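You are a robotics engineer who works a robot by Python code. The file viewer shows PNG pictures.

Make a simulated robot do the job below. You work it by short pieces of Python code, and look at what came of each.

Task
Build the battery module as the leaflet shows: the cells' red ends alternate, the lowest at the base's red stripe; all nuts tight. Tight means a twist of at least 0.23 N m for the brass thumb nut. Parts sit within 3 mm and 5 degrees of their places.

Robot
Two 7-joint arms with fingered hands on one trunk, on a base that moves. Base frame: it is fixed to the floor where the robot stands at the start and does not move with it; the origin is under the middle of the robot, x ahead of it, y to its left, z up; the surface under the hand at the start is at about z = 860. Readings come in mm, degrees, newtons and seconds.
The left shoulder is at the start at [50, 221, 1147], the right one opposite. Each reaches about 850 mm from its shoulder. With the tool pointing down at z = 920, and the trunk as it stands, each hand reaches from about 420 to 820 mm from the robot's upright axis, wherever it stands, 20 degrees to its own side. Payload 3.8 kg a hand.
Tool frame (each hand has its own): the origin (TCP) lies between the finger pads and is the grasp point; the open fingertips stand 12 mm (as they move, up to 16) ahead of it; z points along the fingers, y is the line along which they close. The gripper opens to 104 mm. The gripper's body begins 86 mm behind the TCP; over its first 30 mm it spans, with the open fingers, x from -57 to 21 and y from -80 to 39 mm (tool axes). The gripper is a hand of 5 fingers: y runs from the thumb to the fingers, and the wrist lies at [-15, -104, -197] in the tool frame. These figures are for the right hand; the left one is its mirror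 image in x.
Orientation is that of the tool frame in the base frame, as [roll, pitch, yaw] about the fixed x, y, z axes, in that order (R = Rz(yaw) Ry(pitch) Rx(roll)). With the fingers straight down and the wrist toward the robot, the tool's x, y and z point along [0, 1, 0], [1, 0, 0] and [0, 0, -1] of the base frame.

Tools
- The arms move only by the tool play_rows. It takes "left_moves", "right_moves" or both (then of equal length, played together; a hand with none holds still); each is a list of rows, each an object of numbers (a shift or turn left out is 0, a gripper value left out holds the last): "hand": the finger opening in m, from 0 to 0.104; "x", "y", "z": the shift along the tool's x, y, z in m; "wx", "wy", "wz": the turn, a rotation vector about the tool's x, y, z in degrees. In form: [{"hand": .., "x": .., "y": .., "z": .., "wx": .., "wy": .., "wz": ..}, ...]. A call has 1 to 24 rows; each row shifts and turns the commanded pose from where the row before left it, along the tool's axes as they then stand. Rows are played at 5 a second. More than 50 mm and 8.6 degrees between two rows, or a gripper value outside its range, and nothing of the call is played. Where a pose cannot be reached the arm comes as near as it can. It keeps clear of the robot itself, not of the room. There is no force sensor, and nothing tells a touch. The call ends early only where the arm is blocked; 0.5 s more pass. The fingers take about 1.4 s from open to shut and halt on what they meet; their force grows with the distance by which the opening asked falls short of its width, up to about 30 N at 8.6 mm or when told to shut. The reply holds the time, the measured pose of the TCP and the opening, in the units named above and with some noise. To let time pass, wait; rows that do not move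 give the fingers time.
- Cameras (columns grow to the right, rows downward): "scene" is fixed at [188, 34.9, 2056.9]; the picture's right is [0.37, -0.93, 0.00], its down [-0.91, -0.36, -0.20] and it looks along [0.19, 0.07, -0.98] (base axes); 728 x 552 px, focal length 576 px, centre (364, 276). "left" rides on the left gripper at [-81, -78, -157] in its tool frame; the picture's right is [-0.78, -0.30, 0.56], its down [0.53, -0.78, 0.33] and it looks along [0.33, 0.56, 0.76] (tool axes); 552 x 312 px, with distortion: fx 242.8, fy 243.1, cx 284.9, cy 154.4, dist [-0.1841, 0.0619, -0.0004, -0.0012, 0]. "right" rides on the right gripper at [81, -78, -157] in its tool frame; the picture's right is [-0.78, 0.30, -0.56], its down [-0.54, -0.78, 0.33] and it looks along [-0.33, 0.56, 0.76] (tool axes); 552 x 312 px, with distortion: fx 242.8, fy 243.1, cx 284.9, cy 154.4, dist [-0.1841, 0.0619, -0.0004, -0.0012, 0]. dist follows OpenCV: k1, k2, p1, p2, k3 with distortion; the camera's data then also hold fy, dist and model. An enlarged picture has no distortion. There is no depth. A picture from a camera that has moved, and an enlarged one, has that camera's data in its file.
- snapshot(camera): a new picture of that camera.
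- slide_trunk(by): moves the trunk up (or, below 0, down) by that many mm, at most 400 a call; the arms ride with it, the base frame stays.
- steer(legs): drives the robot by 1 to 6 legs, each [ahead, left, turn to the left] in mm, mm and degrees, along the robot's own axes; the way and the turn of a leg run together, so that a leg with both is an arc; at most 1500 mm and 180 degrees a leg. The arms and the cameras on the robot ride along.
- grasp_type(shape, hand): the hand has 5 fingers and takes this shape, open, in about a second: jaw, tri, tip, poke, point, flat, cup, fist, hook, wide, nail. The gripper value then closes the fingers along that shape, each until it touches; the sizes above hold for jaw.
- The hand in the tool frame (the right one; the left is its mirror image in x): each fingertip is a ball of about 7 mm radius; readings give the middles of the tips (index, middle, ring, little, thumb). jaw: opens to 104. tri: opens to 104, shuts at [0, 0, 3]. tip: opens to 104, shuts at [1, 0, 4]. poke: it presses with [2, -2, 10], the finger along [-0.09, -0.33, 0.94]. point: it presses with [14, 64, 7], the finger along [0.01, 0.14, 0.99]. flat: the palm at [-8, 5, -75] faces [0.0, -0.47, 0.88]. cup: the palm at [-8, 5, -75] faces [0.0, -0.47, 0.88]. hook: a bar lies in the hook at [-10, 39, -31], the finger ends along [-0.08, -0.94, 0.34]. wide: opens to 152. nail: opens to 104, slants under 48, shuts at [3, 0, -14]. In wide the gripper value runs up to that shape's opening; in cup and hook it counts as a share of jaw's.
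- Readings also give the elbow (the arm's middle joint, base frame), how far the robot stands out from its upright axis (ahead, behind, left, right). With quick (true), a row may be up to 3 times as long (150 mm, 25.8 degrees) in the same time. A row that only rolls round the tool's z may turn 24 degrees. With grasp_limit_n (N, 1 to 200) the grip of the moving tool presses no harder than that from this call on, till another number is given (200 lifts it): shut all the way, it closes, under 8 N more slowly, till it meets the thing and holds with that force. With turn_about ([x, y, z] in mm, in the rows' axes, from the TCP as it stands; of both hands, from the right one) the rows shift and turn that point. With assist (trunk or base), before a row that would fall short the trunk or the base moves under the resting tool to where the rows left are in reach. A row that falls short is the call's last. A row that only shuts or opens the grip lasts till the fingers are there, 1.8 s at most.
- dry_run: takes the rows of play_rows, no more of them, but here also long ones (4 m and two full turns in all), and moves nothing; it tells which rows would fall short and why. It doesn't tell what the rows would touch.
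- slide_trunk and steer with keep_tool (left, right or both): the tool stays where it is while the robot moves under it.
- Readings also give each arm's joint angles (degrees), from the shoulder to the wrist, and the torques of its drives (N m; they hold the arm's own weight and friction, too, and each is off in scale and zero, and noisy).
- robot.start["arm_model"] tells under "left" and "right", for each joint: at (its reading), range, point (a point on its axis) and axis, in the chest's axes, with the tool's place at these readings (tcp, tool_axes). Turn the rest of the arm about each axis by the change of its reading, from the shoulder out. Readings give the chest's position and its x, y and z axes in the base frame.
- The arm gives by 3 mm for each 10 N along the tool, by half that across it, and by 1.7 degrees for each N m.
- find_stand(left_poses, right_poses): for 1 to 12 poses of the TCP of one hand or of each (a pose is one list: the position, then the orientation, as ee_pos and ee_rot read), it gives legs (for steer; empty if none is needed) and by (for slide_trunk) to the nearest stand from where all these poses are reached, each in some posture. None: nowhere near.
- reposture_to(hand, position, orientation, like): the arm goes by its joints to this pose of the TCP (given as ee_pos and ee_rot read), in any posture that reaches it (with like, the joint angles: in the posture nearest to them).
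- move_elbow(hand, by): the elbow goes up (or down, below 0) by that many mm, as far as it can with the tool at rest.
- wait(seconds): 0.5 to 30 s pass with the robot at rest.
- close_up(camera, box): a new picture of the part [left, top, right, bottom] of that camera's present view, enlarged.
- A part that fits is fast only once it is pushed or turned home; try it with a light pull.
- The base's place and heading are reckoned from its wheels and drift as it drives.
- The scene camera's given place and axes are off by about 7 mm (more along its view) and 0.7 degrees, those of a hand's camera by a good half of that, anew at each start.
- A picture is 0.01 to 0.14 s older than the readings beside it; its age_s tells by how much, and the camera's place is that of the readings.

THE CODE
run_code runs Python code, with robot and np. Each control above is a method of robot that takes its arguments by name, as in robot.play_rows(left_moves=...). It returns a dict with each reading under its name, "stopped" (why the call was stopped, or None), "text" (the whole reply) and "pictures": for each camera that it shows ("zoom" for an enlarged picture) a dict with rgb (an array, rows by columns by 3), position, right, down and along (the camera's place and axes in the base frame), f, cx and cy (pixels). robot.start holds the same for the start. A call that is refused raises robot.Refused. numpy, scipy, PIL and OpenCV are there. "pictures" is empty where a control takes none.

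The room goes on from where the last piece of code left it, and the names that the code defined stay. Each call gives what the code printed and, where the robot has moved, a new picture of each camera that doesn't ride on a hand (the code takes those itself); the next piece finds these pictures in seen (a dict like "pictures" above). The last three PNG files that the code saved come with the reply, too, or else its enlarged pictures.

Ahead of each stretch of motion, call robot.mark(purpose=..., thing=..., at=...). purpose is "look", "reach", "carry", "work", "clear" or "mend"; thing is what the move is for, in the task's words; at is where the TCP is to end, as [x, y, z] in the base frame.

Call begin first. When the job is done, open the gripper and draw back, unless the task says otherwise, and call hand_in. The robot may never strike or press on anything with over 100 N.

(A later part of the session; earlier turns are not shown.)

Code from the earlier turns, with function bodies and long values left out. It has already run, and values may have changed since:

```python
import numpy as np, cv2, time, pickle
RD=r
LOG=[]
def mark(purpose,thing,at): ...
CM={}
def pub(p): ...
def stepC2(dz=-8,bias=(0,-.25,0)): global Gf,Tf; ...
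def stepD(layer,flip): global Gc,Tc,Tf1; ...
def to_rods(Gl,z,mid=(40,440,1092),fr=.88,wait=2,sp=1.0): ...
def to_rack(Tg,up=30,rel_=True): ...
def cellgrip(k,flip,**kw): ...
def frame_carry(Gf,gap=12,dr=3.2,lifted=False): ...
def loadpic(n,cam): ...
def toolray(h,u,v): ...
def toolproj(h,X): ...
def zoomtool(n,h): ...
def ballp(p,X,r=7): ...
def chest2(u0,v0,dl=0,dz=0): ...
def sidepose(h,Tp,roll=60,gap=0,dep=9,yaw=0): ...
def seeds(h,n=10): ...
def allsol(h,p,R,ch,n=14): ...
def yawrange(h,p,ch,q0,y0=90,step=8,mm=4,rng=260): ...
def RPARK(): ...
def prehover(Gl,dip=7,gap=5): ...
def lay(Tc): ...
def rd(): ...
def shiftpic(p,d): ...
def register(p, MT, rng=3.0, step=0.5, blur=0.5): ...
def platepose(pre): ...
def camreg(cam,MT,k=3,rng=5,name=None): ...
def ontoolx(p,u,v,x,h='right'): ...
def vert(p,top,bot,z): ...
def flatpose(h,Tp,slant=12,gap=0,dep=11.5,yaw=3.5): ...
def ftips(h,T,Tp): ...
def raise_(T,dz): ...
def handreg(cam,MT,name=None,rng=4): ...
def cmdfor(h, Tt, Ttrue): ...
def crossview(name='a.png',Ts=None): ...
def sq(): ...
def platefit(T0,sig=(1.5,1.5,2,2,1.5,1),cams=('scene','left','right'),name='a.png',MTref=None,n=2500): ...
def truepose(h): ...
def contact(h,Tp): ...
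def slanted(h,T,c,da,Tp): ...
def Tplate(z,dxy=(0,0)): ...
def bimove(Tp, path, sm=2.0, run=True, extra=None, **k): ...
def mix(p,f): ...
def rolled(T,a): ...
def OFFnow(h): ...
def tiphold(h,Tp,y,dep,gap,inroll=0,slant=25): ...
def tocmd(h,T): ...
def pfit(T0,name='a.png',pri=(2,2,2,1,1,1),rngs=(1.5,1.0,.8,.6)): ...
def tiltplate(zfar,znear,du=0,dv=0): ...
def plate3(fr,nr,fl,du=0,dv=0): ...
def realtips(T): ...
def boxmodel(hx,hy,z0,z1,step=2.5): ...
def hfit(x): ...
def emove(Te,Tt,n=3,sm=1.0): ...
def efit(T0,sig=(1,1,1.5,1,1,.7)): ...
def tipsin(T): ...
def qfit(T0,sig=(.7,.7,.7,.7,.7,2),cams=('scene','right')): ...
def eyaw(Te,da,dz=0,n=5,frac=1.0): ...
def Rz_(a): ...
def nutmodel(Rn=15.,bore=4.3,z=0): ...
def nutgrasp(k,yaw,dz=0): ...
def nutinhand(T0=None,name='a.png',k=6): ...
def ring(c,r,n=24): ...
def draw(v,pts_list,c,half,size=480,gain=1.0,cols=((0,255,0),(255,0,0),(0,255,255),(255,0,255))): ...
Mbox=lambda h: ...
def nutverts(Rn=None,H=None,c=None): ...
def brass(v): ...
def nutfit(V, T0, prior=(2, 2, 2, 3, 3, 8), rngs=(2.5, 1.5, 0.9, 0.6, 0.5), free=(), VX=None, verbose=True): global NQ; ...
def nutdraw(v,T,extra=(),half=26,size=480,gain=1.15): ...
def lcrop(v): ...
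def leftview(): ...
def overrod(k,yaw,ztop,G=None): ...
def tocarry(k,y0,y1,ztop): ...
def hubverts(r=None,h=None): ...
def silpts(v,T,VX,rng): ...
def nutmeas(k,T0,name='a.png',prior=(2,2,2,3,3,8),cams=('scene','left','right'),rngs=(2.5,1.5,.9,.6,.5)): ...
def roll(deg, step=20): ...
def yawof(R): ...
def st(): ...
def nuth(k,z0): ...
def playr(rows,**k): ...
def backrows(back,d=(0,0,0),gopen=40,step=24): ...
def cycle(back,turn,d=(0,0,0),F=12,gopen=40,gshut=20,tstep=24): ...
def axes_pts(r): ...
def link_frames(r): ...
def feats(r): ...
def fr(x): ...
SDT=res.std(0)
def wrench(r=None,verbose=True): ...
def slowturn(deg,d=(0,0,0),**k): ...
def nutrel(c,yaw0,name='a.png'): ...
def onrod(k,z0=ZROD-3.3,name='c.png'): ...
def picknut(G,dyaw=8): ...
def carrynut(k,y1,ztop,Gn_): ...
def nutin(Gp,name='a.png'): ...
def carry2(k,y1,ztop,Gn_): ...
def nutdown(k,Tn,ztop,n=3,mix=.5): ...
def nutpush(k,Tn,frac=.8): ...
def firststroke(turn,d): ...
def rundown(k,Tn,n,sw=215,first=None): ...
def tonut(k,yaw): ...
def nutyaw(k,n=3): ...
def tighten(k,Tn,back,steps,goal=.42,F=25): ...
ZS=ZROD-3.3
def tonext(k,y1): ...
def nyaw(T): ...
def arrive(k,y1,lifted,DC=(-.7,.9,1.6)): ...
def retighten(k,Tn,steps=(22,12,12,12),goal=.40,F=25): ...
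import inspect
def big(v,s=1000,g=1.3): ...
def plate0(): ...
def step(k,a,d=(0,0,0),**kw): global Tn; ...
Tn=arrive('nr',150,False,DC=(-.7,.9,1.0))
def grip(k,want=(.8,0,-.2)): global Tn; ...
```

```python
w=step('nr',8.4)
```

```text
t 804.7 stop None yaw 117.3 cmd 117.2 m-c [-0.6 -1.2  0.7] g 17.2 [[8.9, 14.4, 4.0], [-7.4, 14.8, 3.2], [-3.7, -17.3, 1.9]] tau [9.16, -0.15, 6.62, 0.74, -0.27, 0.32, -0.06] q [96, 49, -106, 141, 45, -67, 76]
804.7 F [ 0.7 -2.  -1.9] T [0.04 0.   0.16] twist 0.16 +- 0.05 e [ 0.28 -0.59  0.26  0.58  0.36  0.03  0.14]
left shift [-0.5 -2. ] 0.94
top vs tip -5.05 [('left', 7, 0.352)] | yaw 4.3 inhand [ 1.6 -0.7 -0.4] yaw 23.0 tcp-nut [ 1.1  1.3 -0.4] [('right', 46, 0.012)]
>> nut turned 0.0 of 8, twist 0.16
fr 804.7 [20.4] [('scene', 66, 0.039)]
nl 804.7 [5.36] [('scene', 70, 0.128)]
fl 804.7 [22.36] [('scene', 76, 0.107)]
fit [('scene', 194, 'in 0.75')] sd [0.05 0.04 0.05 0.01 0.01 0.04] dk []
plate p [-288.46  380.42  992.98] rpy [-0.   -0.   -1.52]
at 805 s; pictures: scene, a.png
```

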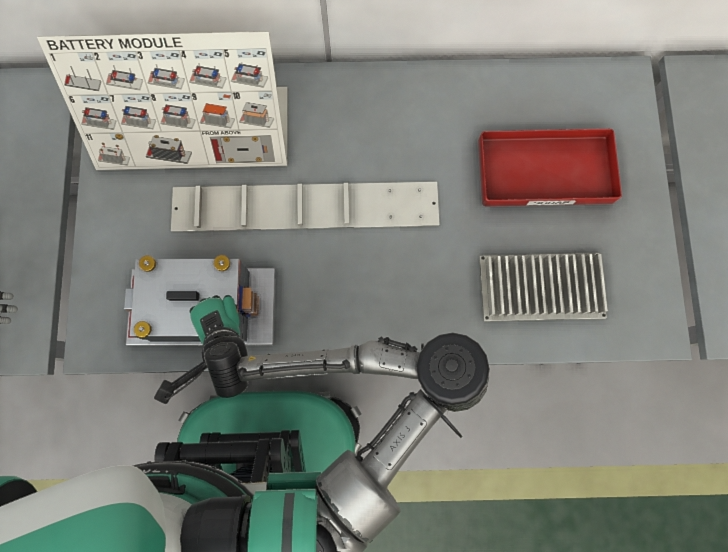

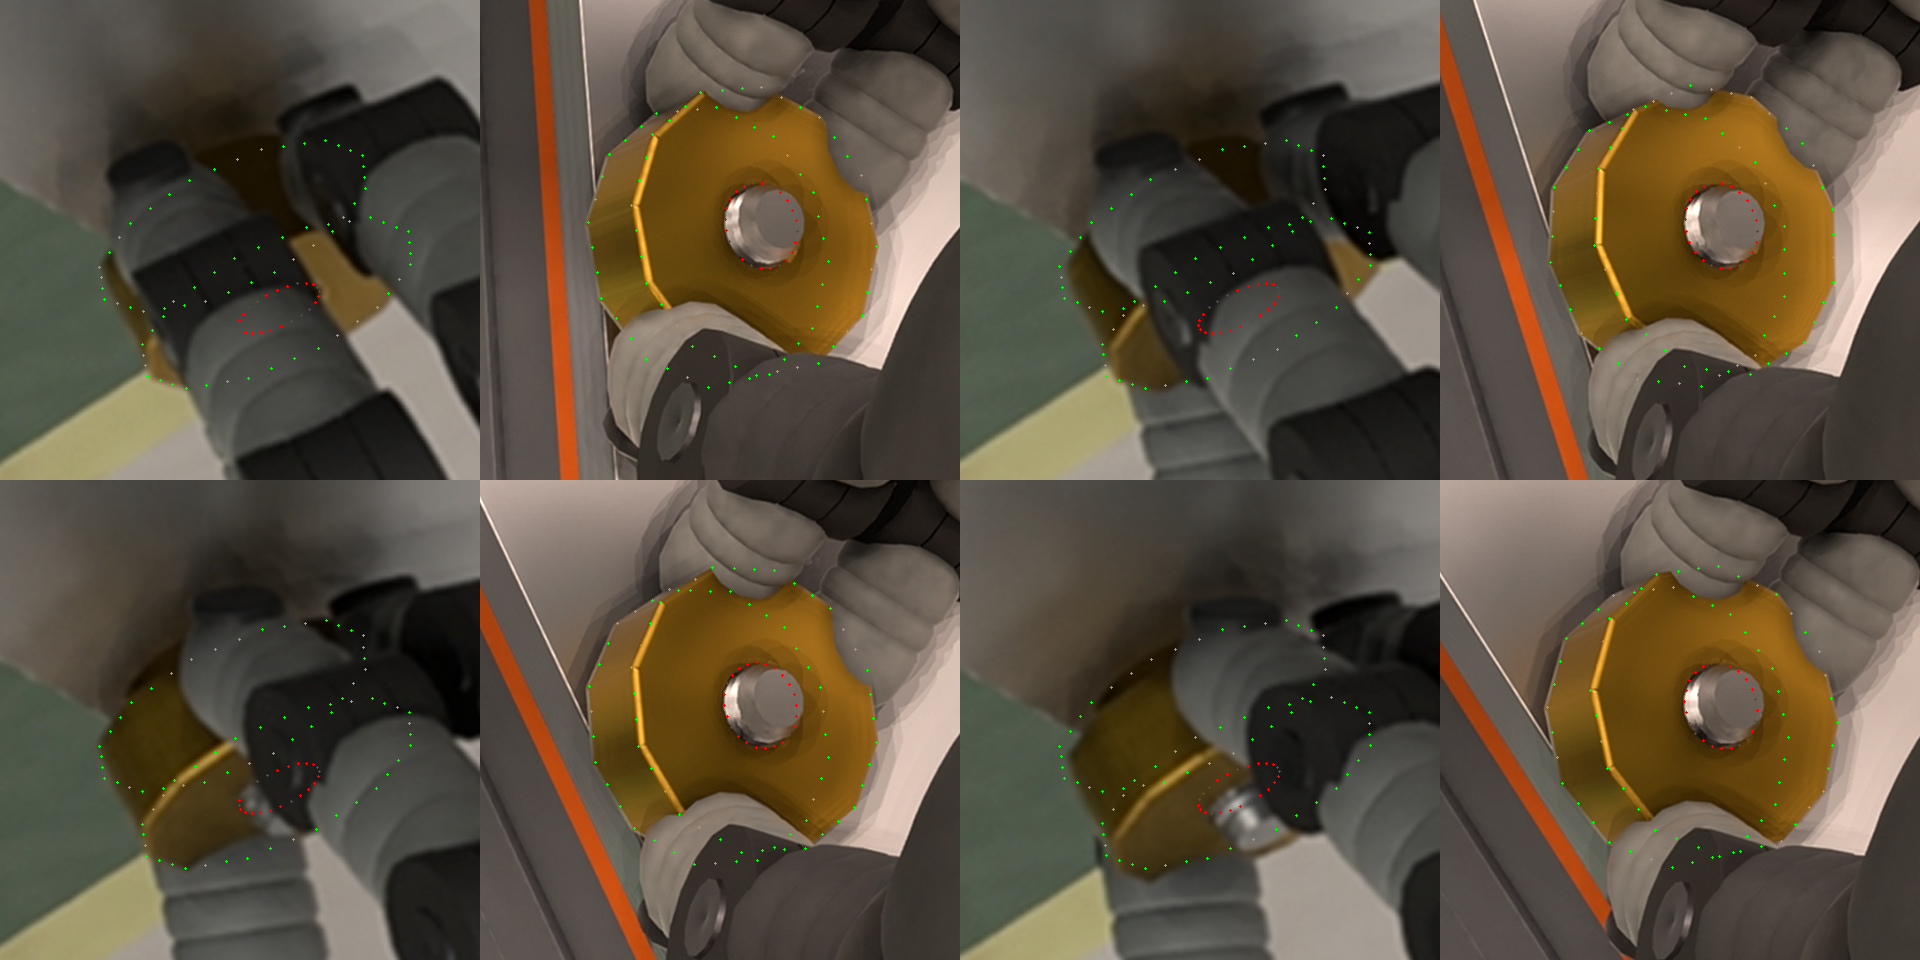

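```python
def circ(P):
    A=np.c_[2*P[:,:2],np.ones(3)]; s=np.linalg.solve(A,(P[:,:2]**2).sum(1)); return s[:2],np.sqrt(s[2]+s[0]**2+s[1]**2)
for r in LOG:
    if r.get('right_shape')=='tri' and r['t']>430 and r['right_gripper_width']<30:
        w=wrench(r,verbose=False); ft=np.array(r['right_fingertips'])[[0,1,4]]; c,R_=circ(ft)
        if r['t']<595 or w[5]>.18 or r['t']>750: print(r['t'],'z',r['right_ee_pos'][2],'yaw',round(r['right_ee_rot'][2]-23),'g',r['right_gripper_width'],'R %.1f'%R_,c.round(1),'tipz',ft[:,2].round(1),'thx',ft[2,0],'F',w[:3].round(0),'tw %.2f'%w[5])
```

```text
437.9 z 879.3 yaw 87 g 25.3 R 18.7 [0.4 0.5] tipz [2.7 4.4 1.9] thx 0.8 F [ 0. -1. -0.] tw -0.01
439.2 z 909.3 yaw 87 g 23.9 R 19.4 [-1.   0.6] tipz [2.7 3.7 2.4] thx 0.0 F [-0.  0. -0.] tw -0.09
443.7 z 1026.6 yaw -120 g 23.9 R 19.9 [-0.3  0.4] tipz [3.8 3.7 3.7] thx -0.4 F [ 0. -0. -1.] tw -0.02
445.0 z 1022.6 yaw -120 g 21.8 R 20.0 [-0.3  0.3] tipz [3.8 3.7 3. ] thx 0.8 F [-0.  0. -0.] tw -0.00
446.3 z 1020.5 yaw -120 g 21.1 R 19.6 [-1.6  0.2] tipz [4.2 3.7 3.3] thx 0.0 F [-1.  0. -0.] tw 0.00
447.6 z 1017.7 yaw -120 g 22.1 R 19.6 [-1.6  0.2] tipz [4.2 3.7 3.3] thx 0.0 F [ 0.  0. -0.] tw -0.01
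448.9 z 1013.2 yaw -120 g 23.0 R 19.4 [-1.6  0.4] tipz [4.2 3.7 2.7] thx -0.1 F [ 1. -1.  4.] tw 0.03
452.1 z 1011.4 yaw 60 g 22.8 R 20.2 [ 2.3 -0.8] tipz [4. 5. 2.] thx -0.3 F [0. 0. 1.] tw 0.03
459.4 z 1011.2 yaw 45 g 21.8 R 18.9 [-1.9  0.4] tipz [3.5 3.9 2.7] thx 0.6 F [ 0. -1. -2.] tw -0.01
466.7 z 1011.3 yaw 50 g 21.8 R 19.3 [0.3 1. ] tipz [4.3 3.9 2.7] thx 0.6 F [ 2. -0.  1.] tw 0.02
474.1 z 1009.7 yaw 50 g 22.9 R 19.5 [-2.5  0.1] tipz [3.7 3.1 2.5] thx 0.0 F [-1. -1. -2.] tw 0.04
481.5 z 1007.5 yaw 50 g 22.2 R 19.0 [-1.3 -0. ] tipz [3.7 4.1 2.9] thx 0.3 F [ 3. -0.  1.] tw 0.05
489.3 z 1008.3 yaw 50 g 21.6 R 19.9 [-2.  -0.7] tipz [4.8 4.7 3.3] thx -0.9 F [-1. -0. -2.] tw -0.00
496.9 z 1008.0 yaw 51 g 23.3 R 20.1 [1.2 0.5] tipz [4.8 4.4 2.5] thx -0.1 F [ 3. -0.  0.] tw 0.06
502.8 z 1005.9 yaw -145 g 22.2 R 19.6 [ 0.7 -0.1] tipz [3.9 4.3 3.2] thx -1.1 F [-1.  2. -2.] tw -0.00
504.1 z 1005.1 yaw -194 g 21.4 R 17.2 [0.5 0.5] tipz [3.5 2.7 2. ] thx 0.0 F [-0.  3. -1.] tw 0.09
505.4 z 1006.9 yaw 115 g 19.1 R 18.5 [ 1. -0.] tipz [3.5 4.3 2.7] thx -2.7 F [ 3. -0.  0.] tw 0.20
506.7 z 1007.4 yaw 84 g 20.0 R 19.1 [-3.8  0.3] tipz [3.5 3.8 3.2] thx -0.9 F [-3. -1.  0.] tw 0.18
507.6 z 1007.5 yaw 68 g 20.5 R 19.0 [-1.8 -0.3] tipz [3.9 4.5 2.5] thx -0.9 F [-2. -1.  1.] tw 0.12
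513.3 z 1008.3 yaw -149 g 21.4 R 18.6 [0.8 0.1] tipz [3.5 3.3 1.5] thx -4.6 F [-1.  3. -0.] tw 0.29
514.5 z 1007.2 yaw -189 g 21.5 R 19.7 [-4.5 -1.3] tipz [3.  2.5 3.3] thx 5.5 F [-3.  4.  1.] tw 0.46
522.5 z 878.6 yaw 83 g 25.8 R 18.6 [0.2 2. ] tipz [4.  1.4 2. ] thx 0.2 F [-0.  0.  0.] tw 0.00
523.8 z 914.7 yaw 97 g 25.1 R 19.2 [-0.2  1.1] tipz [2.7 1.4 1.9] thx 0.2 F [-0. -1. -1.] tw -0.03
528.7 z 1032.0 yaw -95 g 21.7 R 19.3 [-1.5  1.5] tipz [3.2 4.2 3.4] thx 0.3 F [-0. -0. -0.] tw 0.06
530.0 z 1027.3 yaw -95 g 23.6 R 20.0 [-1.8  0.7] tipz [3.5 4.2 3.7] thx 0.0 F [ 0. -0. -1.] tw 0.00
531.9 z 1014.1 yaw -95 g 22.4 R 19.4 [0.3 0.2] tipz [3.5 4.4 3.7] thx 0.0 F [-0. -0.  4.] tw -0.02
535.1 z 1011.5 yaw 60 g 22.4 R 19.5 [-1.5  1.2] tipz [3.9 3.9 2.6] thx 0.5 F [-2. -0. -1.] tw -0.02
542.6 z 1011.0 yaw 60 g 21.5 R 19.4 [1.7 1.2] tipz [4.  1.8 2.7] thx 0.3 F [-1. -2.  0.] tw -0.00
550.3 z 1009.7 yaw 61 g 21.4 R 19.1 [-1.3 -0.1] tipz [4.2 4.6 2.9] thx 0.6 F [-2. -1.  0.] tw 0.11
557.9 z 1008.3 yaw 60 g 22.4 R 19.3 [-0.4  0.1] tipz [4.  4.6 3.1] thx 1.4 F [-2. -1. -1.] tw 0.08
565.2 z 1008.7 yaw 61 g 23.3 R 19.0 [2.1 0.5] tipz [4.4 3.5 2. ] thx 0.9 F [-1. -2. -1.] tw 0.04
572.8 z 1007.8 yaw 61 g 23.3 R 19.1 [0.1 0.3] tipz [2.8 4.  2.8] thx -0.5 F [ 1. -1.  0.] tw 0.09
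580.0 z 1006.5 yaw 61 g 19.1 R 18.4 [-0.8 -0. ] tipz [4.1 3.6 3.1] thx -1.7 F [0. 0. 0.] tw 0.01
585.7 z 1006.8 yaw -124 g 20.0 R 18.9 [-0.1 -0.2] tipz [3.7 3.3 3.4] thx -1.5 F [-0.  1.  1.] tw -0.04
587.0 z 1006.9 yaw -148 g 20.4 R 18.9 [ 1.  -0.4] tipz [3.6 2.8 3.4] thx -1.5 F [ 1.  1. -1.] tw 0.13
588.1 z 1007.4 yaw -172 g 20.8 R 18.9 [-0.9 -0.2] tipz [4.3 3.6 3.4] thx -1.5 F [ 0.  0. -1.] tw 0.01
589.2 z 1007.4 yaw -196 g 19.3 R 18.8 [-0.  -0.3] tipz [3.7 4.8 3.4] thx -1.5 F [0. 0. 1.] tw 0.01
590.4 z 1006.3 yaw 140 g 19.9 R 18.7 [ 0.7 -0.5] tipz [3.7 4.6 3.4] thx -1.5 F [1. 1. 0.] tw 0.12
591.5 z 1006.1 yaw 117 g 20.2 R 18.7 [ 0.6 -0.5] tipz [3.7 3.8 3.4] thx -1.5 F [ 1. -0. -0.] tw 0.10
592.6 z 1007.3 yaw 93 g 19.9 R 18.6 [-0.3 -0.8] tipz [4.4 3.8 3.5] thx -2.5 F [ 1. -0. -1.] tw 0.31
593.8 z 1008.4 yaw 76 g 20.0 R 18.7 [-0.3 -0.6] tipz [3.5 4.3 1.4] thx -3.5 F [ 2. -1. -0.] tw 0.51
665.1 z 1006.9 yaw 80 g 20.4 R 19.0 [-3.3 -0.3] tipz [2.4 3.7 3. ] thx -3.4 F [-3. -0. -2.] tw 0.22
666.2 z 1008.4 yaw 55 g 19.7 R 19.5 [-3.5  0.2] tipz [3.5 4.8 3. ] thx -3.4 F [-4. -1. -2.] tw 0.29
667.2 z 1008.6 yaw 38 g 19.4 R 19.1 [-1.8 -0.1] tipz [4.2 3.7 3.3] thx -0.9 F [-4. -0.  1.] tw 0.38
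671.5 z 1007.4 yaw 102 g 20.3 R 19.1 [-3.8  0.8] tipz [3.4 4.2 2.3] thx -1.0 F [-7. -2. -0.] tw 0.32
672.5 z 1007.8 yaw 88 g 20.7 R 19.1 [-4.3  1.2] tipz [3.4 4.4 1.9] thx -2.2 F [-10.  -3.  -1.] tw 0.46
746.8 z 1007.9 yaw 126 g 21.2 R 18.0 [-0.4  0.5] tipz [3.3 2.1 2. ] thx -3.3 F [4. 2. 0.] tw 0.28
747.9 z 1007.7 yaw 110 g 21.6 R 19.0 [-1.1  0.4] tipz [3.8 2.9 2.4] thx -4.5 F [5. 1. 1.] tw 0.45
753.7 z 1007.3 yaw 113 g 18.5 R 18.8 [-0.8  0.8] tipz [4.5 3.6 2.8] thx -4.4 F [-3.  2. -2.] tw 0.14
754.6 z 1006.6 yaw 98 g 19.5 R 18.5 [1.  0.1] tipz [4.5 3.2 2.8] thx -4.4 F [ 3.  1. -2.] tw 0.21
755.5 z 1005.8 yaw 84 g 18.8 R 16.3 [1.9 0.7] tipz [3.  3.  2.5] thx -0.7 F [ 6.  1. -1.] tw 0.26
756.5 z 1005.9 yaw 68 g 19.1 R 16.2 [1.7 0.9] tipz [3.  1.4 2.6] thx -3.0 F [ 6.  1. -2.] tw 0.31
760.6 z 1006.4 yaw 110 g 20.9 R 18.3 [-2.2  1.1] tipz [3.5 4.2 2. ] thx 0.4 F [-6.  2. -3.] tw 0.26
761.7 z 1005.9 yaw 95 g 20.6 R 18.5 [-5.6  1.5] tipz [2.4 3.3 1.5] thx -2.0 F [-8.  2. -4.] tw 0.47
768.1 z 1007.3 yaw 111 g 20.4 R 18.7 [-3.8  0.4] tipz [2.8 3.5 1.9] thx -3.2 F [-4.  1. -1.] tw 0.15
769.2 z 1008.4 yaw 98 g 20.4 R 18.7 [-5.9  0. ] tipz [2.7 4.5 1.8] thx -4.7 F [-9. -0. -2.] tw 0.36
770.1 z 1006.4 yaw 84 g 19.8 R 19.7 [-9.5 -2.4] tipz [ 1.3  3.3 -2.2] thx 10.2 F [-16.  -4.  -3.] tw 0.25
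771.0 z 1009.8 yaw 70 g 13.2 R 18.4 [-8.5 -0.2] tipz [ 2.9  4.9 -0.5] thx 8.6 F [-15.  -3.   2.] tw 0.08
776.8 z 1006.0 yaw 113 g 19.0 R 16.7 [0.7 0.2] tipz [3.  3.2 1.9] thx -1.4 F [3. 1. 1.] tw -0.02
777.7 z 1005.8 yaw 101 g 16.2 R 15.9 [0.2 0.4] tipz [4.5 2.9 1.5] thx -4.6 F [ 2. -0. -1.] tw 0.08
779.4 z 1005.6 yaw 89 g 17.7 R 16.6 [0.6 0.4] tipz [3.7 2.5 3.3] thx -0.8 F [0. 1. 4.] tw -0.06
783.1 z 1007.3 yaw 77 g 15.2 R 17.0 [ 0.6 -0. ] tipz [3.7 4.2 3.1] thx -1.4 F [2. 1. 4.] tw 0.04
788.0 z 1006.8 yaw 128 g 18.1 R 15.3 [0.2 1.5] tipz [3.5 2.1 0.9] thx -0.6 F [-2.  1.  2.] tw 0.03
789.2 z 1006.1 yaw 114 g 16.8 R 17.1 [1.1 0. ] tipz [4.5 3.8 2. ] thx -1.2 F [ 1. -1.  3.] tw -0.08
790.4 z 1006.0 yaw 100 g 15.2 R 16.4 [1.3 0.7] tipz [4.5 2.7 2.7] thx -1.6 F [ 1. -1.  0.] tw -0.01
794.3 z 1005.9 yaw 145 g 23.7 R 18.9 [2.4 1.9] tipz [2.5 3.3 1.7] thx -0.5 F [0. 3. 0.] tw -0.00
795.3 z 1007.3 yaw 130 g 22.2 R 18.9 [-1.3  1.8] tipz [3. 3. 2.] thx -5.6 F [-1.  2. -1.] tw 0.30
796.0 z 1007.2 yaw 124 g 22.8 R 18.7 [-3.1  1.3] tipz [2.9 3.  2.3] thx 0.3 F [-3.  2. -2.] tw 0.31
802.6 z 1005.7 yaw 150 g 18.7 R 17.4 [0.2 0.7] tipz [4.6 2.8 2.4] thx -0.2 F [-0. -0. -1.] tw -0.06
803.4 z 1006.5 yaw 135 g 18.9 R 18.0 [-2.5  0.5] tipz [4.  4.2 1.9] thx -4.0 F [-5. -1. -3.] tw 0.21
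804.0 z 1007.1 yaw 126 g 17.9 R 16.3 [0.3 0.5] tipz [4.  2.8 1.8] thx -1.0 F [-1. -1. -2.] tw 0.12
804.7 z 1006.1 yaw 117 g 17.2 R 17.2 [ 0.4 -0.6] tipz [4.  3.2 1.9] thx -3.7 F [ 1. -2. -2.] tw 0.16
at 805 s; pictures: none, as the robot has not moved
```

```python
print(DTCP,CM['right'][0])
mark('work','brass thumb nut',CM['right'][0]+[0,0,2])
playr(backrows(33,(0,0,2.2),gopen=38)+[{'hand':.016}],grasp_limit_n=25); w=wrench(); Tn=nuth('nr',ZS)
print(circ(np.array(RD['right_fingertips'])[[0,1,4]]), RD['right_ee_pos'])
```

```text
[ 1.1   1.33 -0.41] [-220.1   316.89 1006.48]
t 808.0 stop None yaw 150.3 cmd 150.2 m-c [-0.5 -1.5  1.6] g 21.1 [[8.9, 17.9, 4.0], [-7.3, 18.4, 2.8], [1.1, -17.8, 1.8]] tau [9.37, -0.4, 7.08, 0.21, -0.21, 1.03, -0.15] q [101, 56, -111, 135, 67, -42, 28]
808.0 F [ 0.6  0.8 -0.6] T [ 0.   -0.03  0.02] twist 0.02 +- 0.05 e [ 0.48 -0.46  0.33  0.3  -0.02  0.22  0.05]
left shift [-0.1 -4.1] 0.91
top vs tip -3.31 [('left', 15, 0.158)] | yaw 4.8 inhand [ 0.8 -0.   1.4] yaw 25.5 tcp-nut [0.4 0.7 1.4] [('right', 43, 0.022)]
(array([0.27, 1.08]), np.float64(18.90083012003736)) [203.4, 327.3, 1009.1]
at 808 s; pictures: scene, a.png
```

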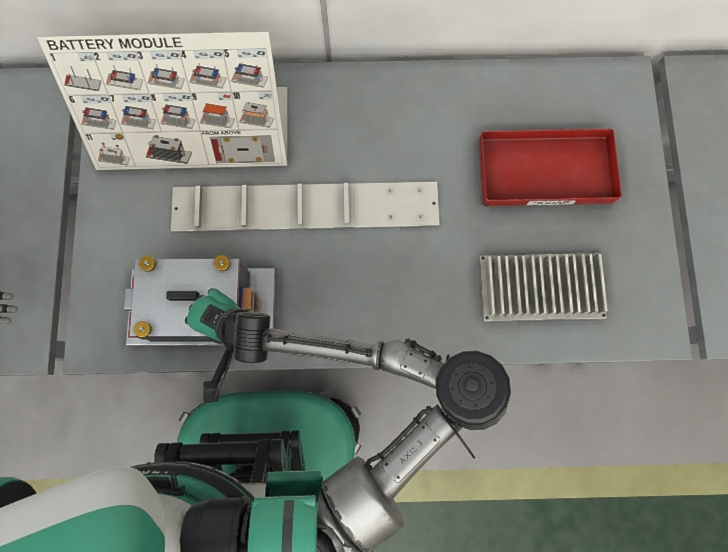

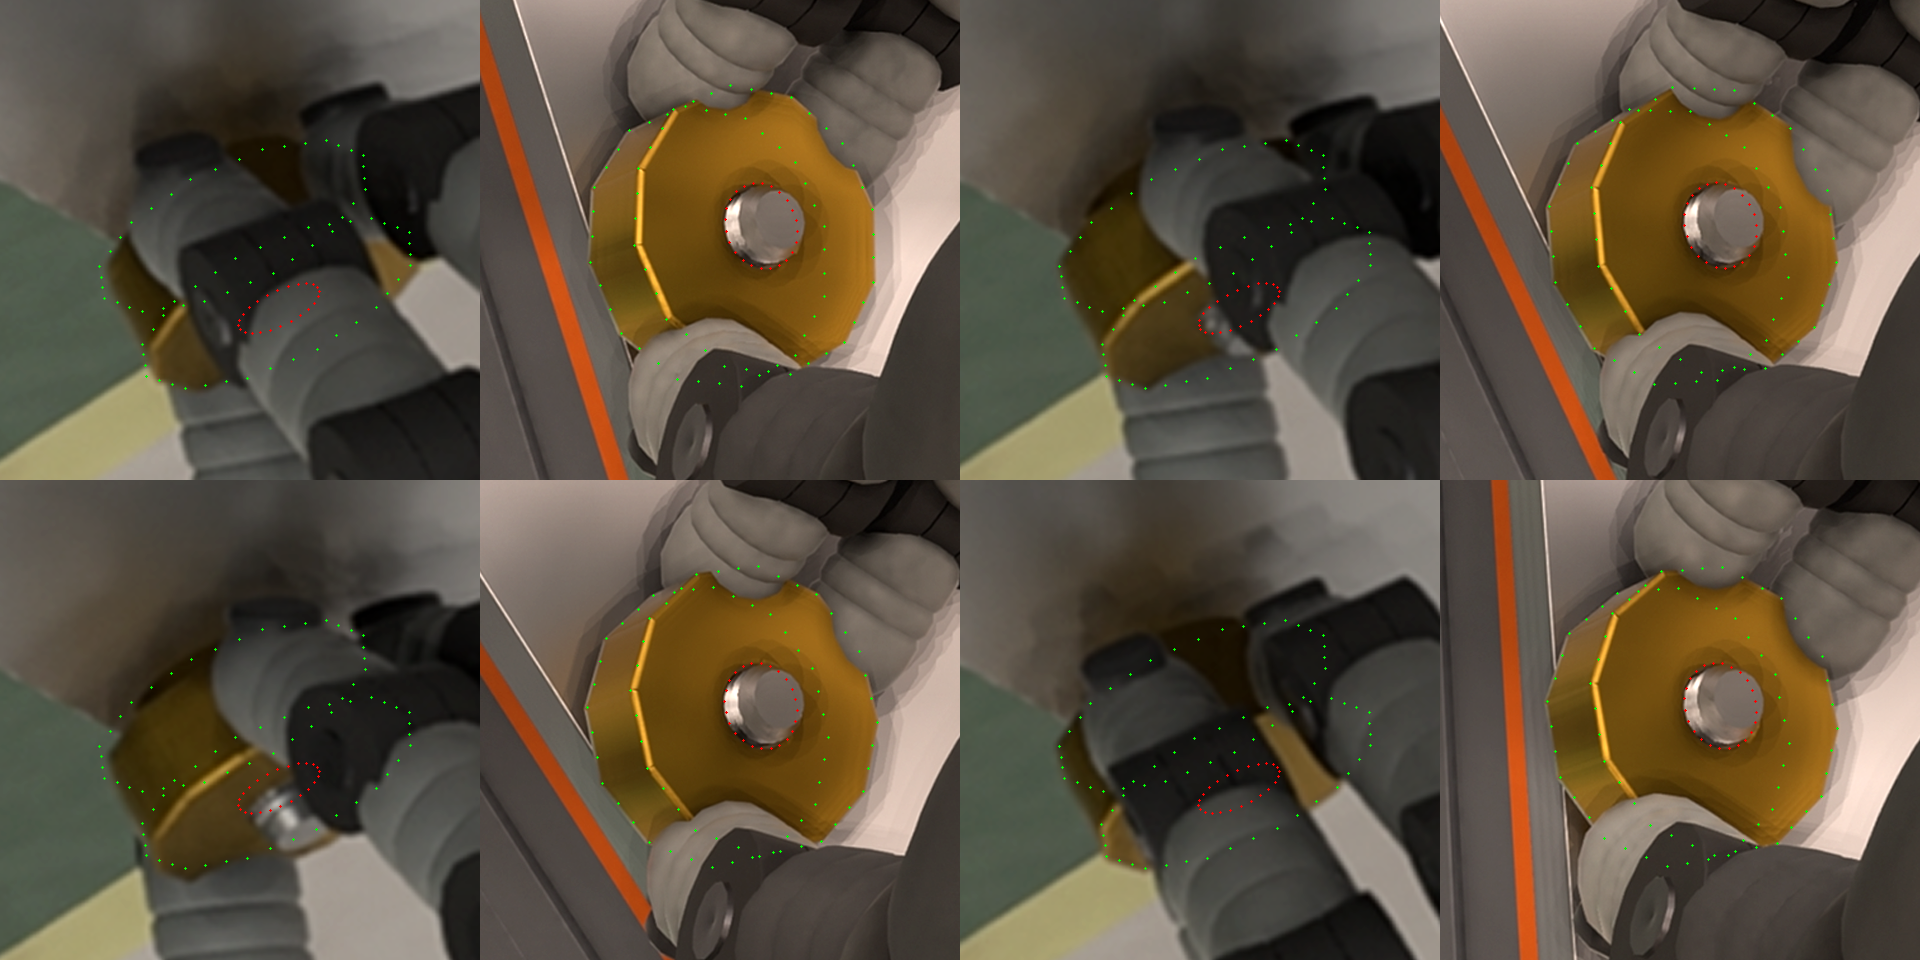

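```python
w=step('nr',17); print(circ(np.array(RD['right_fingertips'])[[0,1,4]]))
```

```text
t 808.9 stop None yaw 133.4 cmd 133.2 m-c [-1.6 -2.   1.1] g 20.1 [[9.1, 17.4, 3.3], [-8.8, 17.1, 2.9], [-4.2, -17.4, 1.9]] tau [9.79, 0.14, 7.47, -0.88, -0.73, 0.71, -0.15] q [98, 54, -108, 139, 52, -53, 55]
808.9 F [-0.7  2.1 -1. ] T [0.04 0.03 0.04] twist 0.04 +- 0.05 e [ 1.08 -0.17  0.94 -0.99 -0.28  0.15  0.05]
left shift [-0.3 -3.9] 0.95
top vs tip -3.35 [('left', 19, 0.155)] | yaw 4.3 inhand [ 0.2 -0.7  2.3] yaw 9.1 tcp-nut [-0.3  0.7  2.3] [('right', 45, 0.021)]
>> nut turned 0.5 of 17, twist 0.04
fr 808.9 [20.34] [('scene', 66, 0.033)]
nl 808.9 [5.17] [('scene', 71, 0.149)]
fl 808.9 [21.86] [('scene', 77, 0.099)]
fit [('scene', 197, 'in 0.74')] sd [0.07 0.04 0.05 0.01 0.01 0.04] dk []
plate p [-288.51  380.44  992.97] rpy [-0.   -0.   -1.51]
(array([0.43, 0.77]), np.float64(18.753047178970448))
at 809 s; pictures: scene, a.png
```

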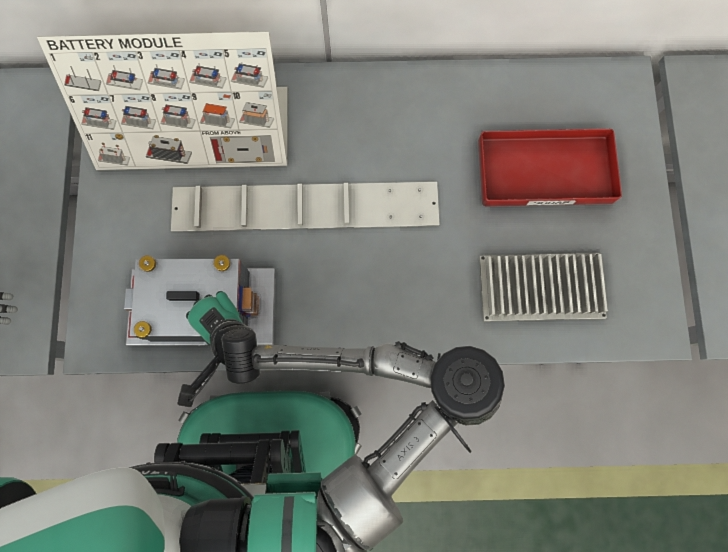

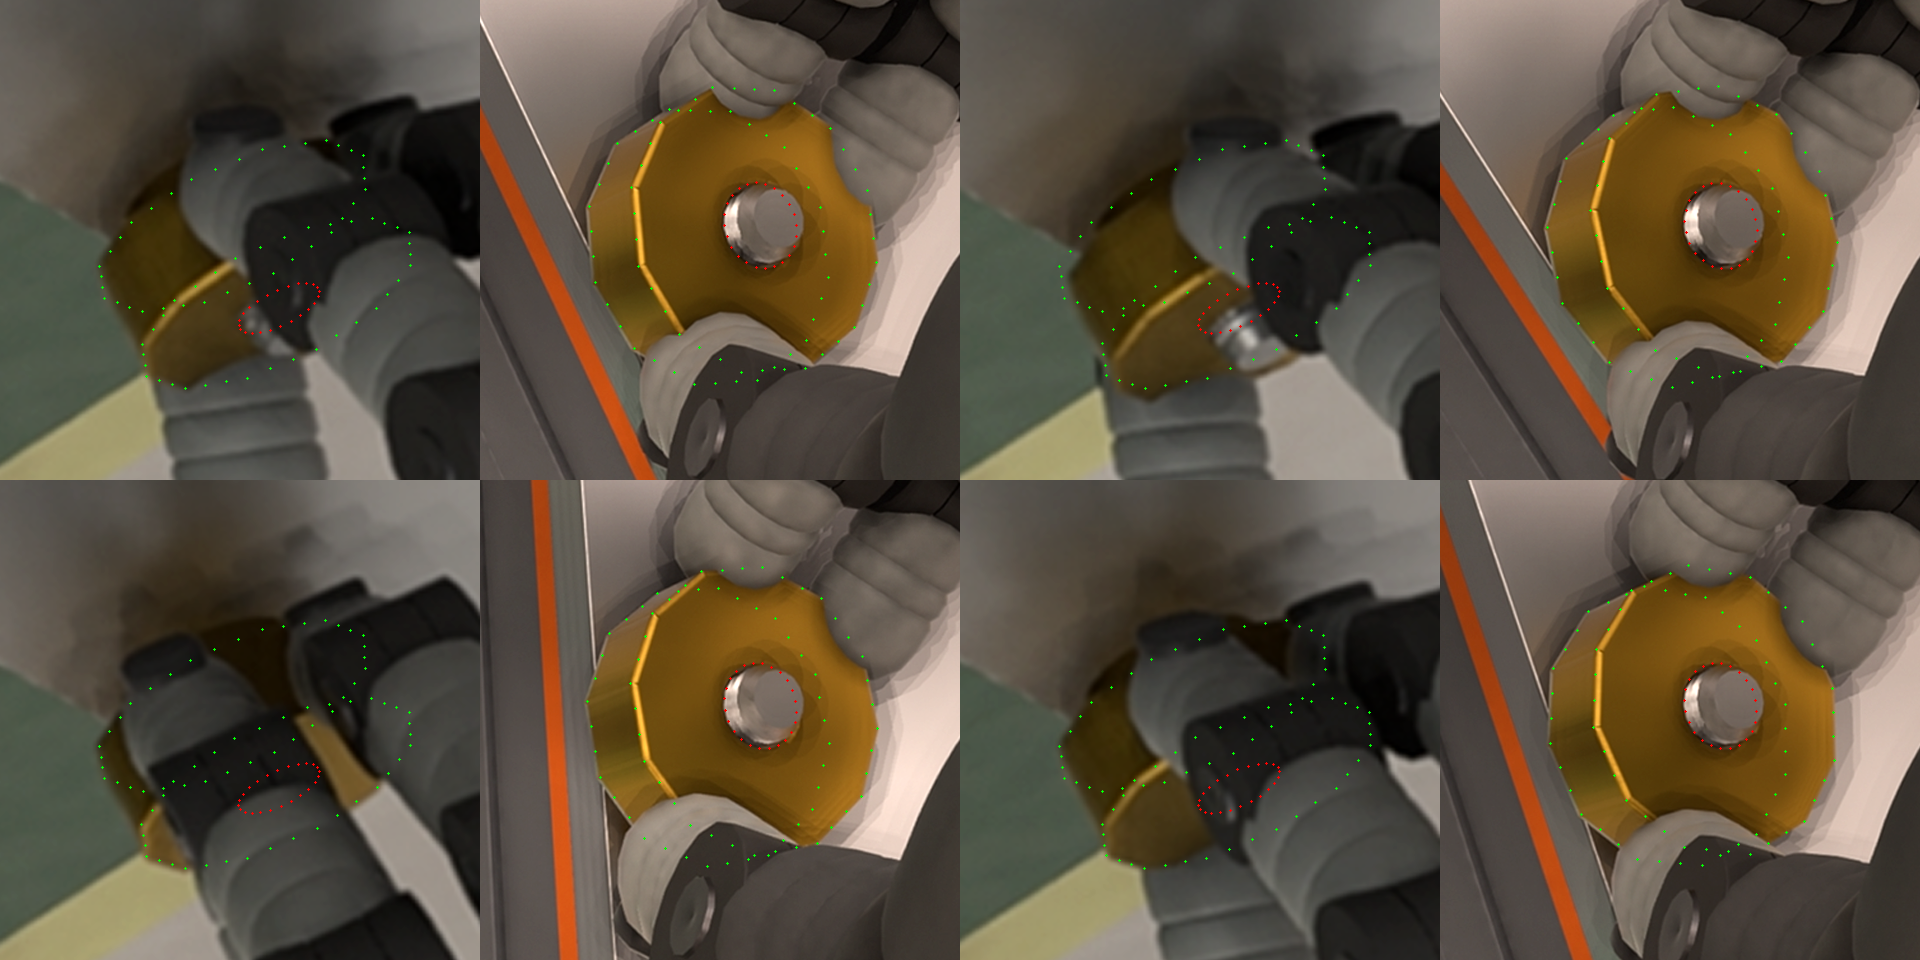

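```python
for i in range(5):
    r=robot.snapshot(camera='right'); print(r.get('t'), r.get('right_joint torques'), r.get('right_gripper_width'))
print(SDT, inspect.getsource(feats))
```

```text
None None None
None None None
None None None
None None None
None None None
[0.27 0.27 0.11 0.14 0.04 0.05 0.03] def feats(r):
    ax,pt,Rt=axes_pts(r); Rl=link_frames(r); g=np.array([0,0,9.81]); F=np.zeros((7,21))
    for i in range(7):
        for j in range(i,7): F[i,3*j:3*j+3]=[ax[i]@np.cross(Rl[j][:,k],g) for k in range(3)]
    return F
at 809 s; pictures: none, as the robot has not moved
```

```python
playr([{'hand':.010}],grasp_limit_n=25); w=wrench(); print(circ(np.array(RD['right_fingertips'])[[0,1,4]]))
if RD['right_gripper_width']>17.5:
    w=step('nr',8.4); print(circ(np.array(RD['right_fingertips'])[[0,1,4]]))
```

```text
t 809.6 stop None yaw 133.6 cmd 133.2 m-c [-0.4 -1.1  1.2] g 17.8 [[9.1, 17.4, 3.3], [-7.6, 15.9, 2.8], [-1.7, -18.4, 3.1]] tau [9.53, 0.16, 7.3, 0.43, -0.3, 1.14, -0.01] q [98, 54, -108, 139, 52, -53, 54]
809.6 F [ 1.7  0.9 -1.7] T [0.02 0.06 0.09] twist 0.09 +- 0.05 e [ 0.8  -0.14  0.76  0.32  0.15  0.57  0.19]
(array([ 2.25, -0.06]), np.float64(18.757936319753988))
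t 810.3 stop None yaw 125.3 cmd 124.8 m-c [-1.5 -1.8  0.4] g 17.4 [[10.1, 15.7, 2.7], [-9.5, 16.1, 4.1], [-5.3, -17.5, 2.1]] tau [9.34, 0.19, 7.36, -0.78, -0.77, 0.71, 0.06] q [98, 52, -108, 140, 48, -59, 66]
810.3 F [ 0.8  2.8 -0.4] T [0.04 0.03 0.23] twist 0.23 +- 0.05 e [ 0.59 -0.14  0.95 -0.87 -0.22  0.29  0.26]
left shift [ 0.6 -1.8] 0.92
top vs tip -3.31 [('left', 15, 0.214)] | yaw 3.9 inhand [ 0.3 -0.9  2.6] yaw 1.4 tcp-nut [-0.2  0.9  2.6] [('right', 46, 0.022)]
>> nut turned 0.4 of 8, twist 0.23
fr 810.3 [20.36] [('scene', 66, 0.03)]
nl 810.3 [5.23] [('scene', 71, 0.145)]
fl 810.3 [21.62] [('scene', 78, 0.094)]
fit [('scene', 197, 'in 0.74')] sd [0.06 0.04 0.05 0.01 0.01 0.04] dk []
plate p [-288.47  380.45  992.97] rpy [-0.   -0.   -1.54]
(array([-0.02,  0.22]), np.float64(18.492327409943424))
at 810 s; pictures: scene, a.png
```

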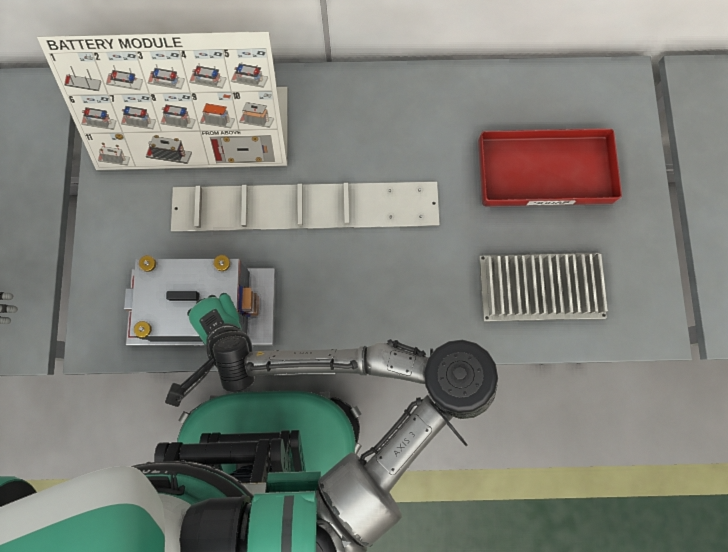

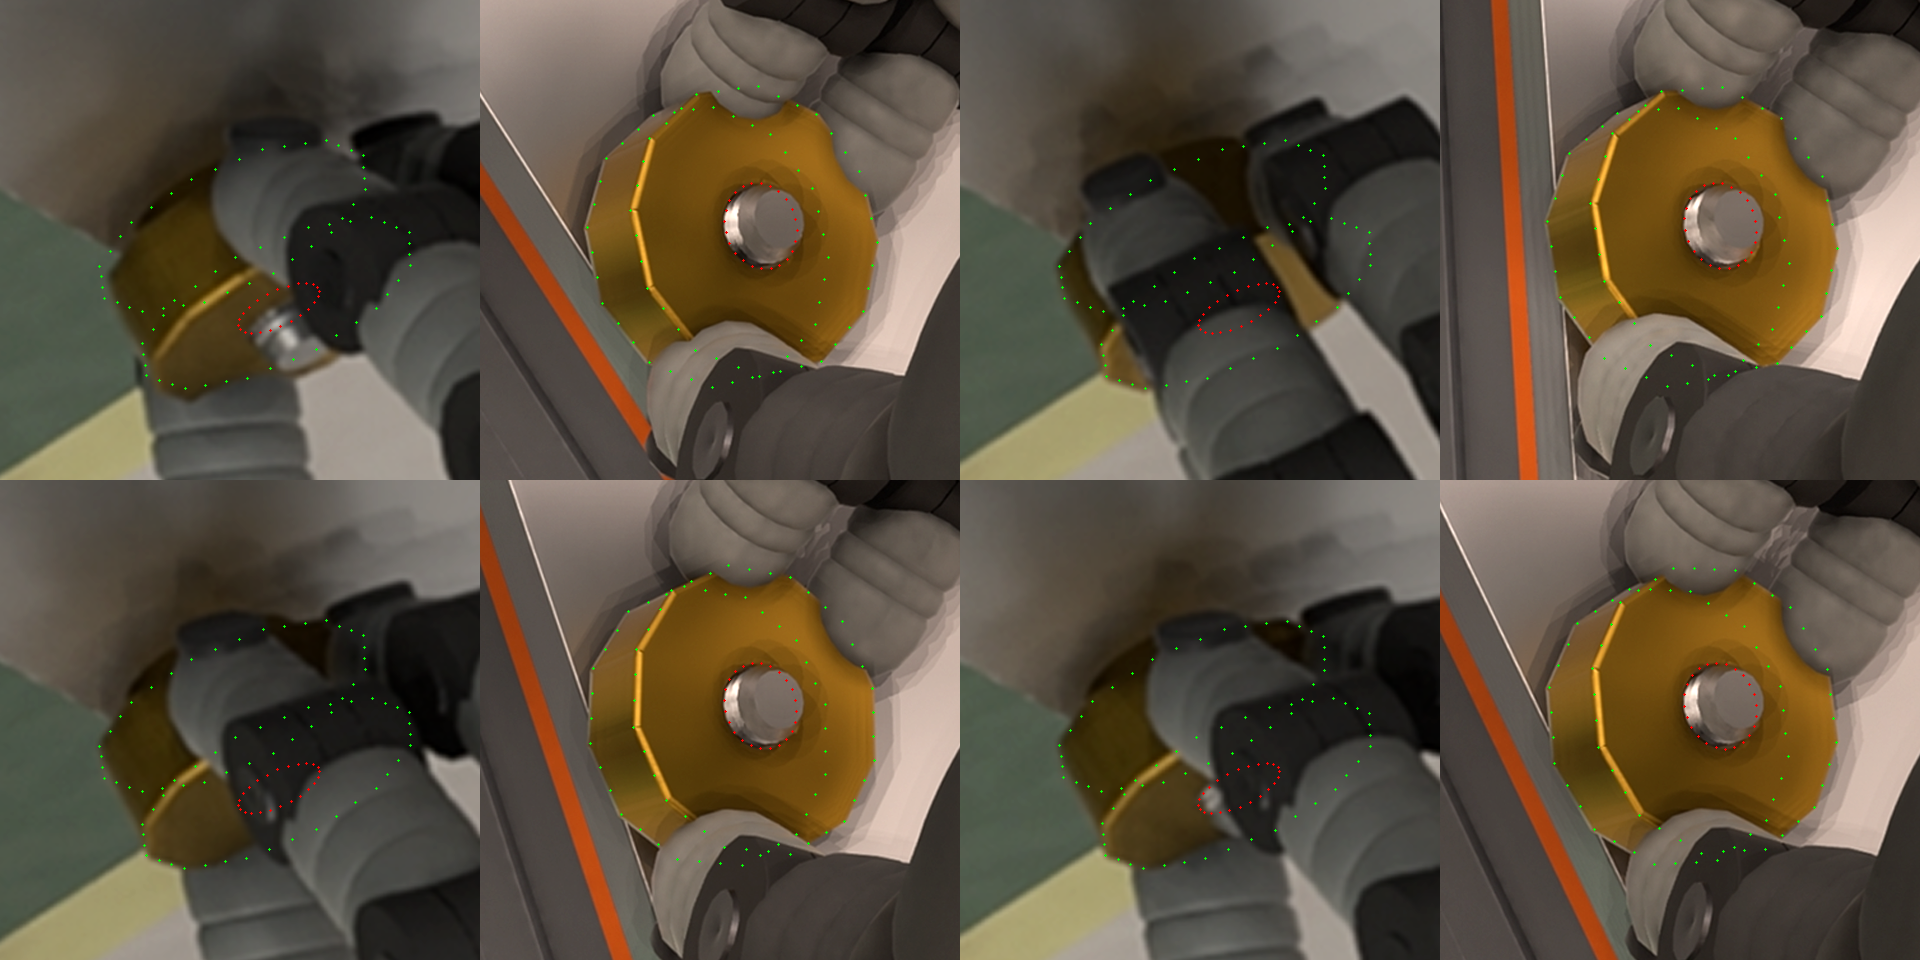

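```python
w=step('nr',8.4); print(circ(np.array(RD['right_fingertips'])[[0,1,4]]))
```

```text
t 811.0 stop None yaw 117.0 cmd 116.4 m-c [-1.8 -1.9  0.5] g 16.9 [[10.1, 15.7, 2.7], [-9.5, 16.1, 4.1], [-4.5, -17.2, 2.2]] tau [9.21, 0.14, 7.16, -0.27, -0.66, 0.43, 0.13] q [97, 49, -107, 141, 45, -67, 76]
811.0 F [ 1.2  1.  -1.2] T [0.04 0.01 0.33] twist 0.33 +- 0.05 e [ 0.34 -0.29  0.82 -0.4  -0.03  0.15  0.33]
left shift [-0.9 -2.6] 0.94
top vs tip -3.90 [('left', 6, 0.098)] | yaw 2.3 inhand [ 1.5 -0.7  2.6] yaw 24.7 tcp-nut [1.  1.2 2.6] [('right', 45, 0.018)]
>> nut turned 1.5 of 8, twist 0.33
fr 811.0 [20.36] [('scene', 66, 0.034)]
nl 811.0 [5.19] [('scene', 70, 0.134)]
fl 811.0 [21.85] [('scene', 77, 0.096)]
fit [('scene', 194, 'in 0.73')] sd [0.06 0.04 0.05 0.01 0.01 0.04] dk []
plate p [-288.5   380.43  992.97] rpy [-0.   -0.   -1.52]
(array([-0.01,  0.5 ]), np.float64(18.258493586530662))
at 811 s; pictures: scene, a.png
```

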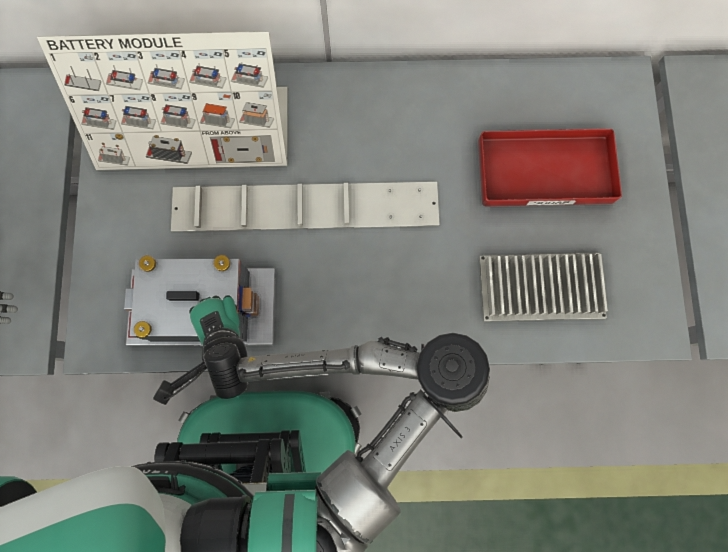

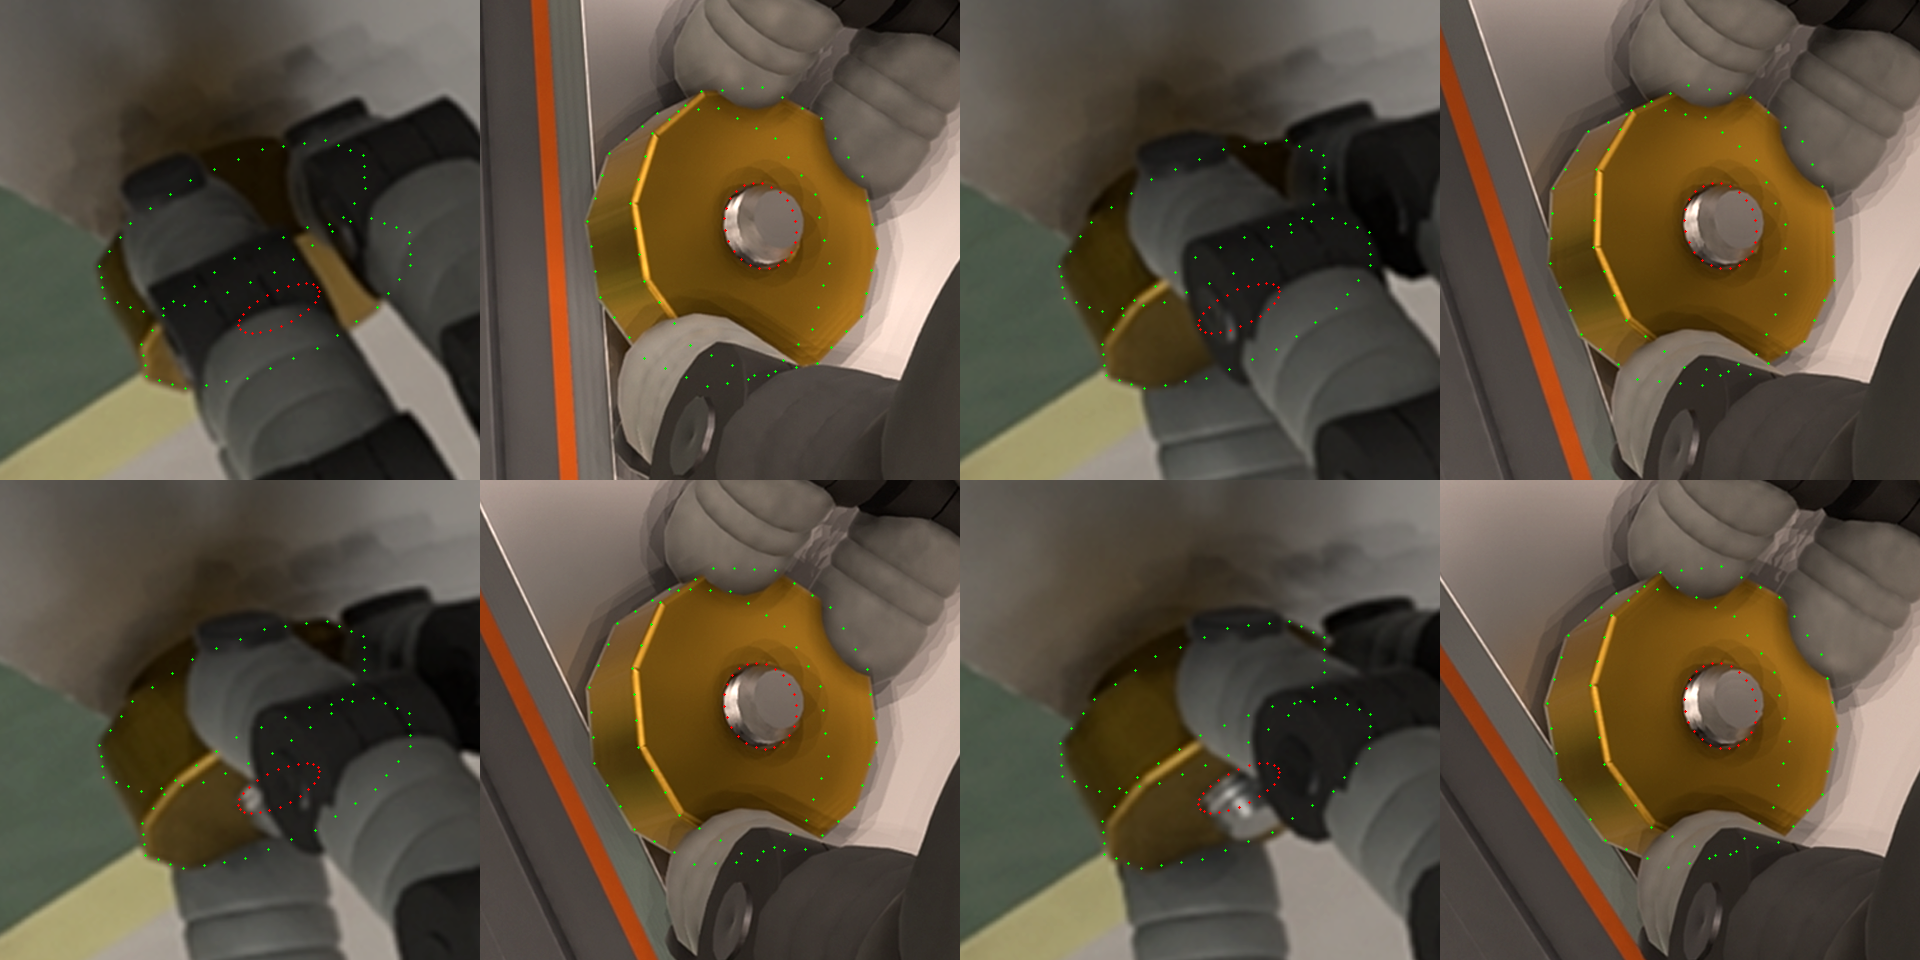

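```python
w=step('nr',8.4,d=(0,0,-.5)); print(circ(np.array(RD['right_fingertips'])[[0,1,4]]))
```

```text
t 811.6 stop None yaw 109.0 cmd 108.0 m-c [ 0.1 -0.8  2. ] g 16.7 [[10.6, 16.3, 4.1], [-9.5, 16.1, 4.1], [-4.5, -17.2, 2.2]] tau [9.31, -0.08, 7.86, -0.02, -1.0, 0.74, 0.35] q [96, 46, -106, 141, 43, -74, 85]
811.6 F [ 3.6  1.9 -1.8] T [0.01 0.   0.47] twist 0.47 +- 0.05 e [ 0.3  -0.59  1.58 -0.18 -0.32  0.58  0.55]
left shift [-0.9 -2.8] 0.94
top vs tip -3.73 [('left', 11, 0.11)] | yaw 25.1 inhand [ 1.5 -0.2  2.2] yaw 23.9 tcp-nut [1.4 0.7 2.2] [('right', 47, 0.016)]
>> nut turned 7.2 of 8, twist 0.47
fr 811.6 [20.26] [('scene', 66, 0.033)]
nl 811.6 [5.34] [('scene', 71, 0.13)]
fl 811.6 [21.98] [('scene', 77, 0.098)]
fit [('scene', 193, 'in 0.73')] sd [0.06 0.04 0.05 0.01 0.01 0.04] dk []
plate p [-288.48  380.43  992.98] rpy [-0.   -0.   -1.53]
(array([0.71, 0.61]), np.float64(18.55209960660603))
at 812 s; pictures: scene, a.png
```

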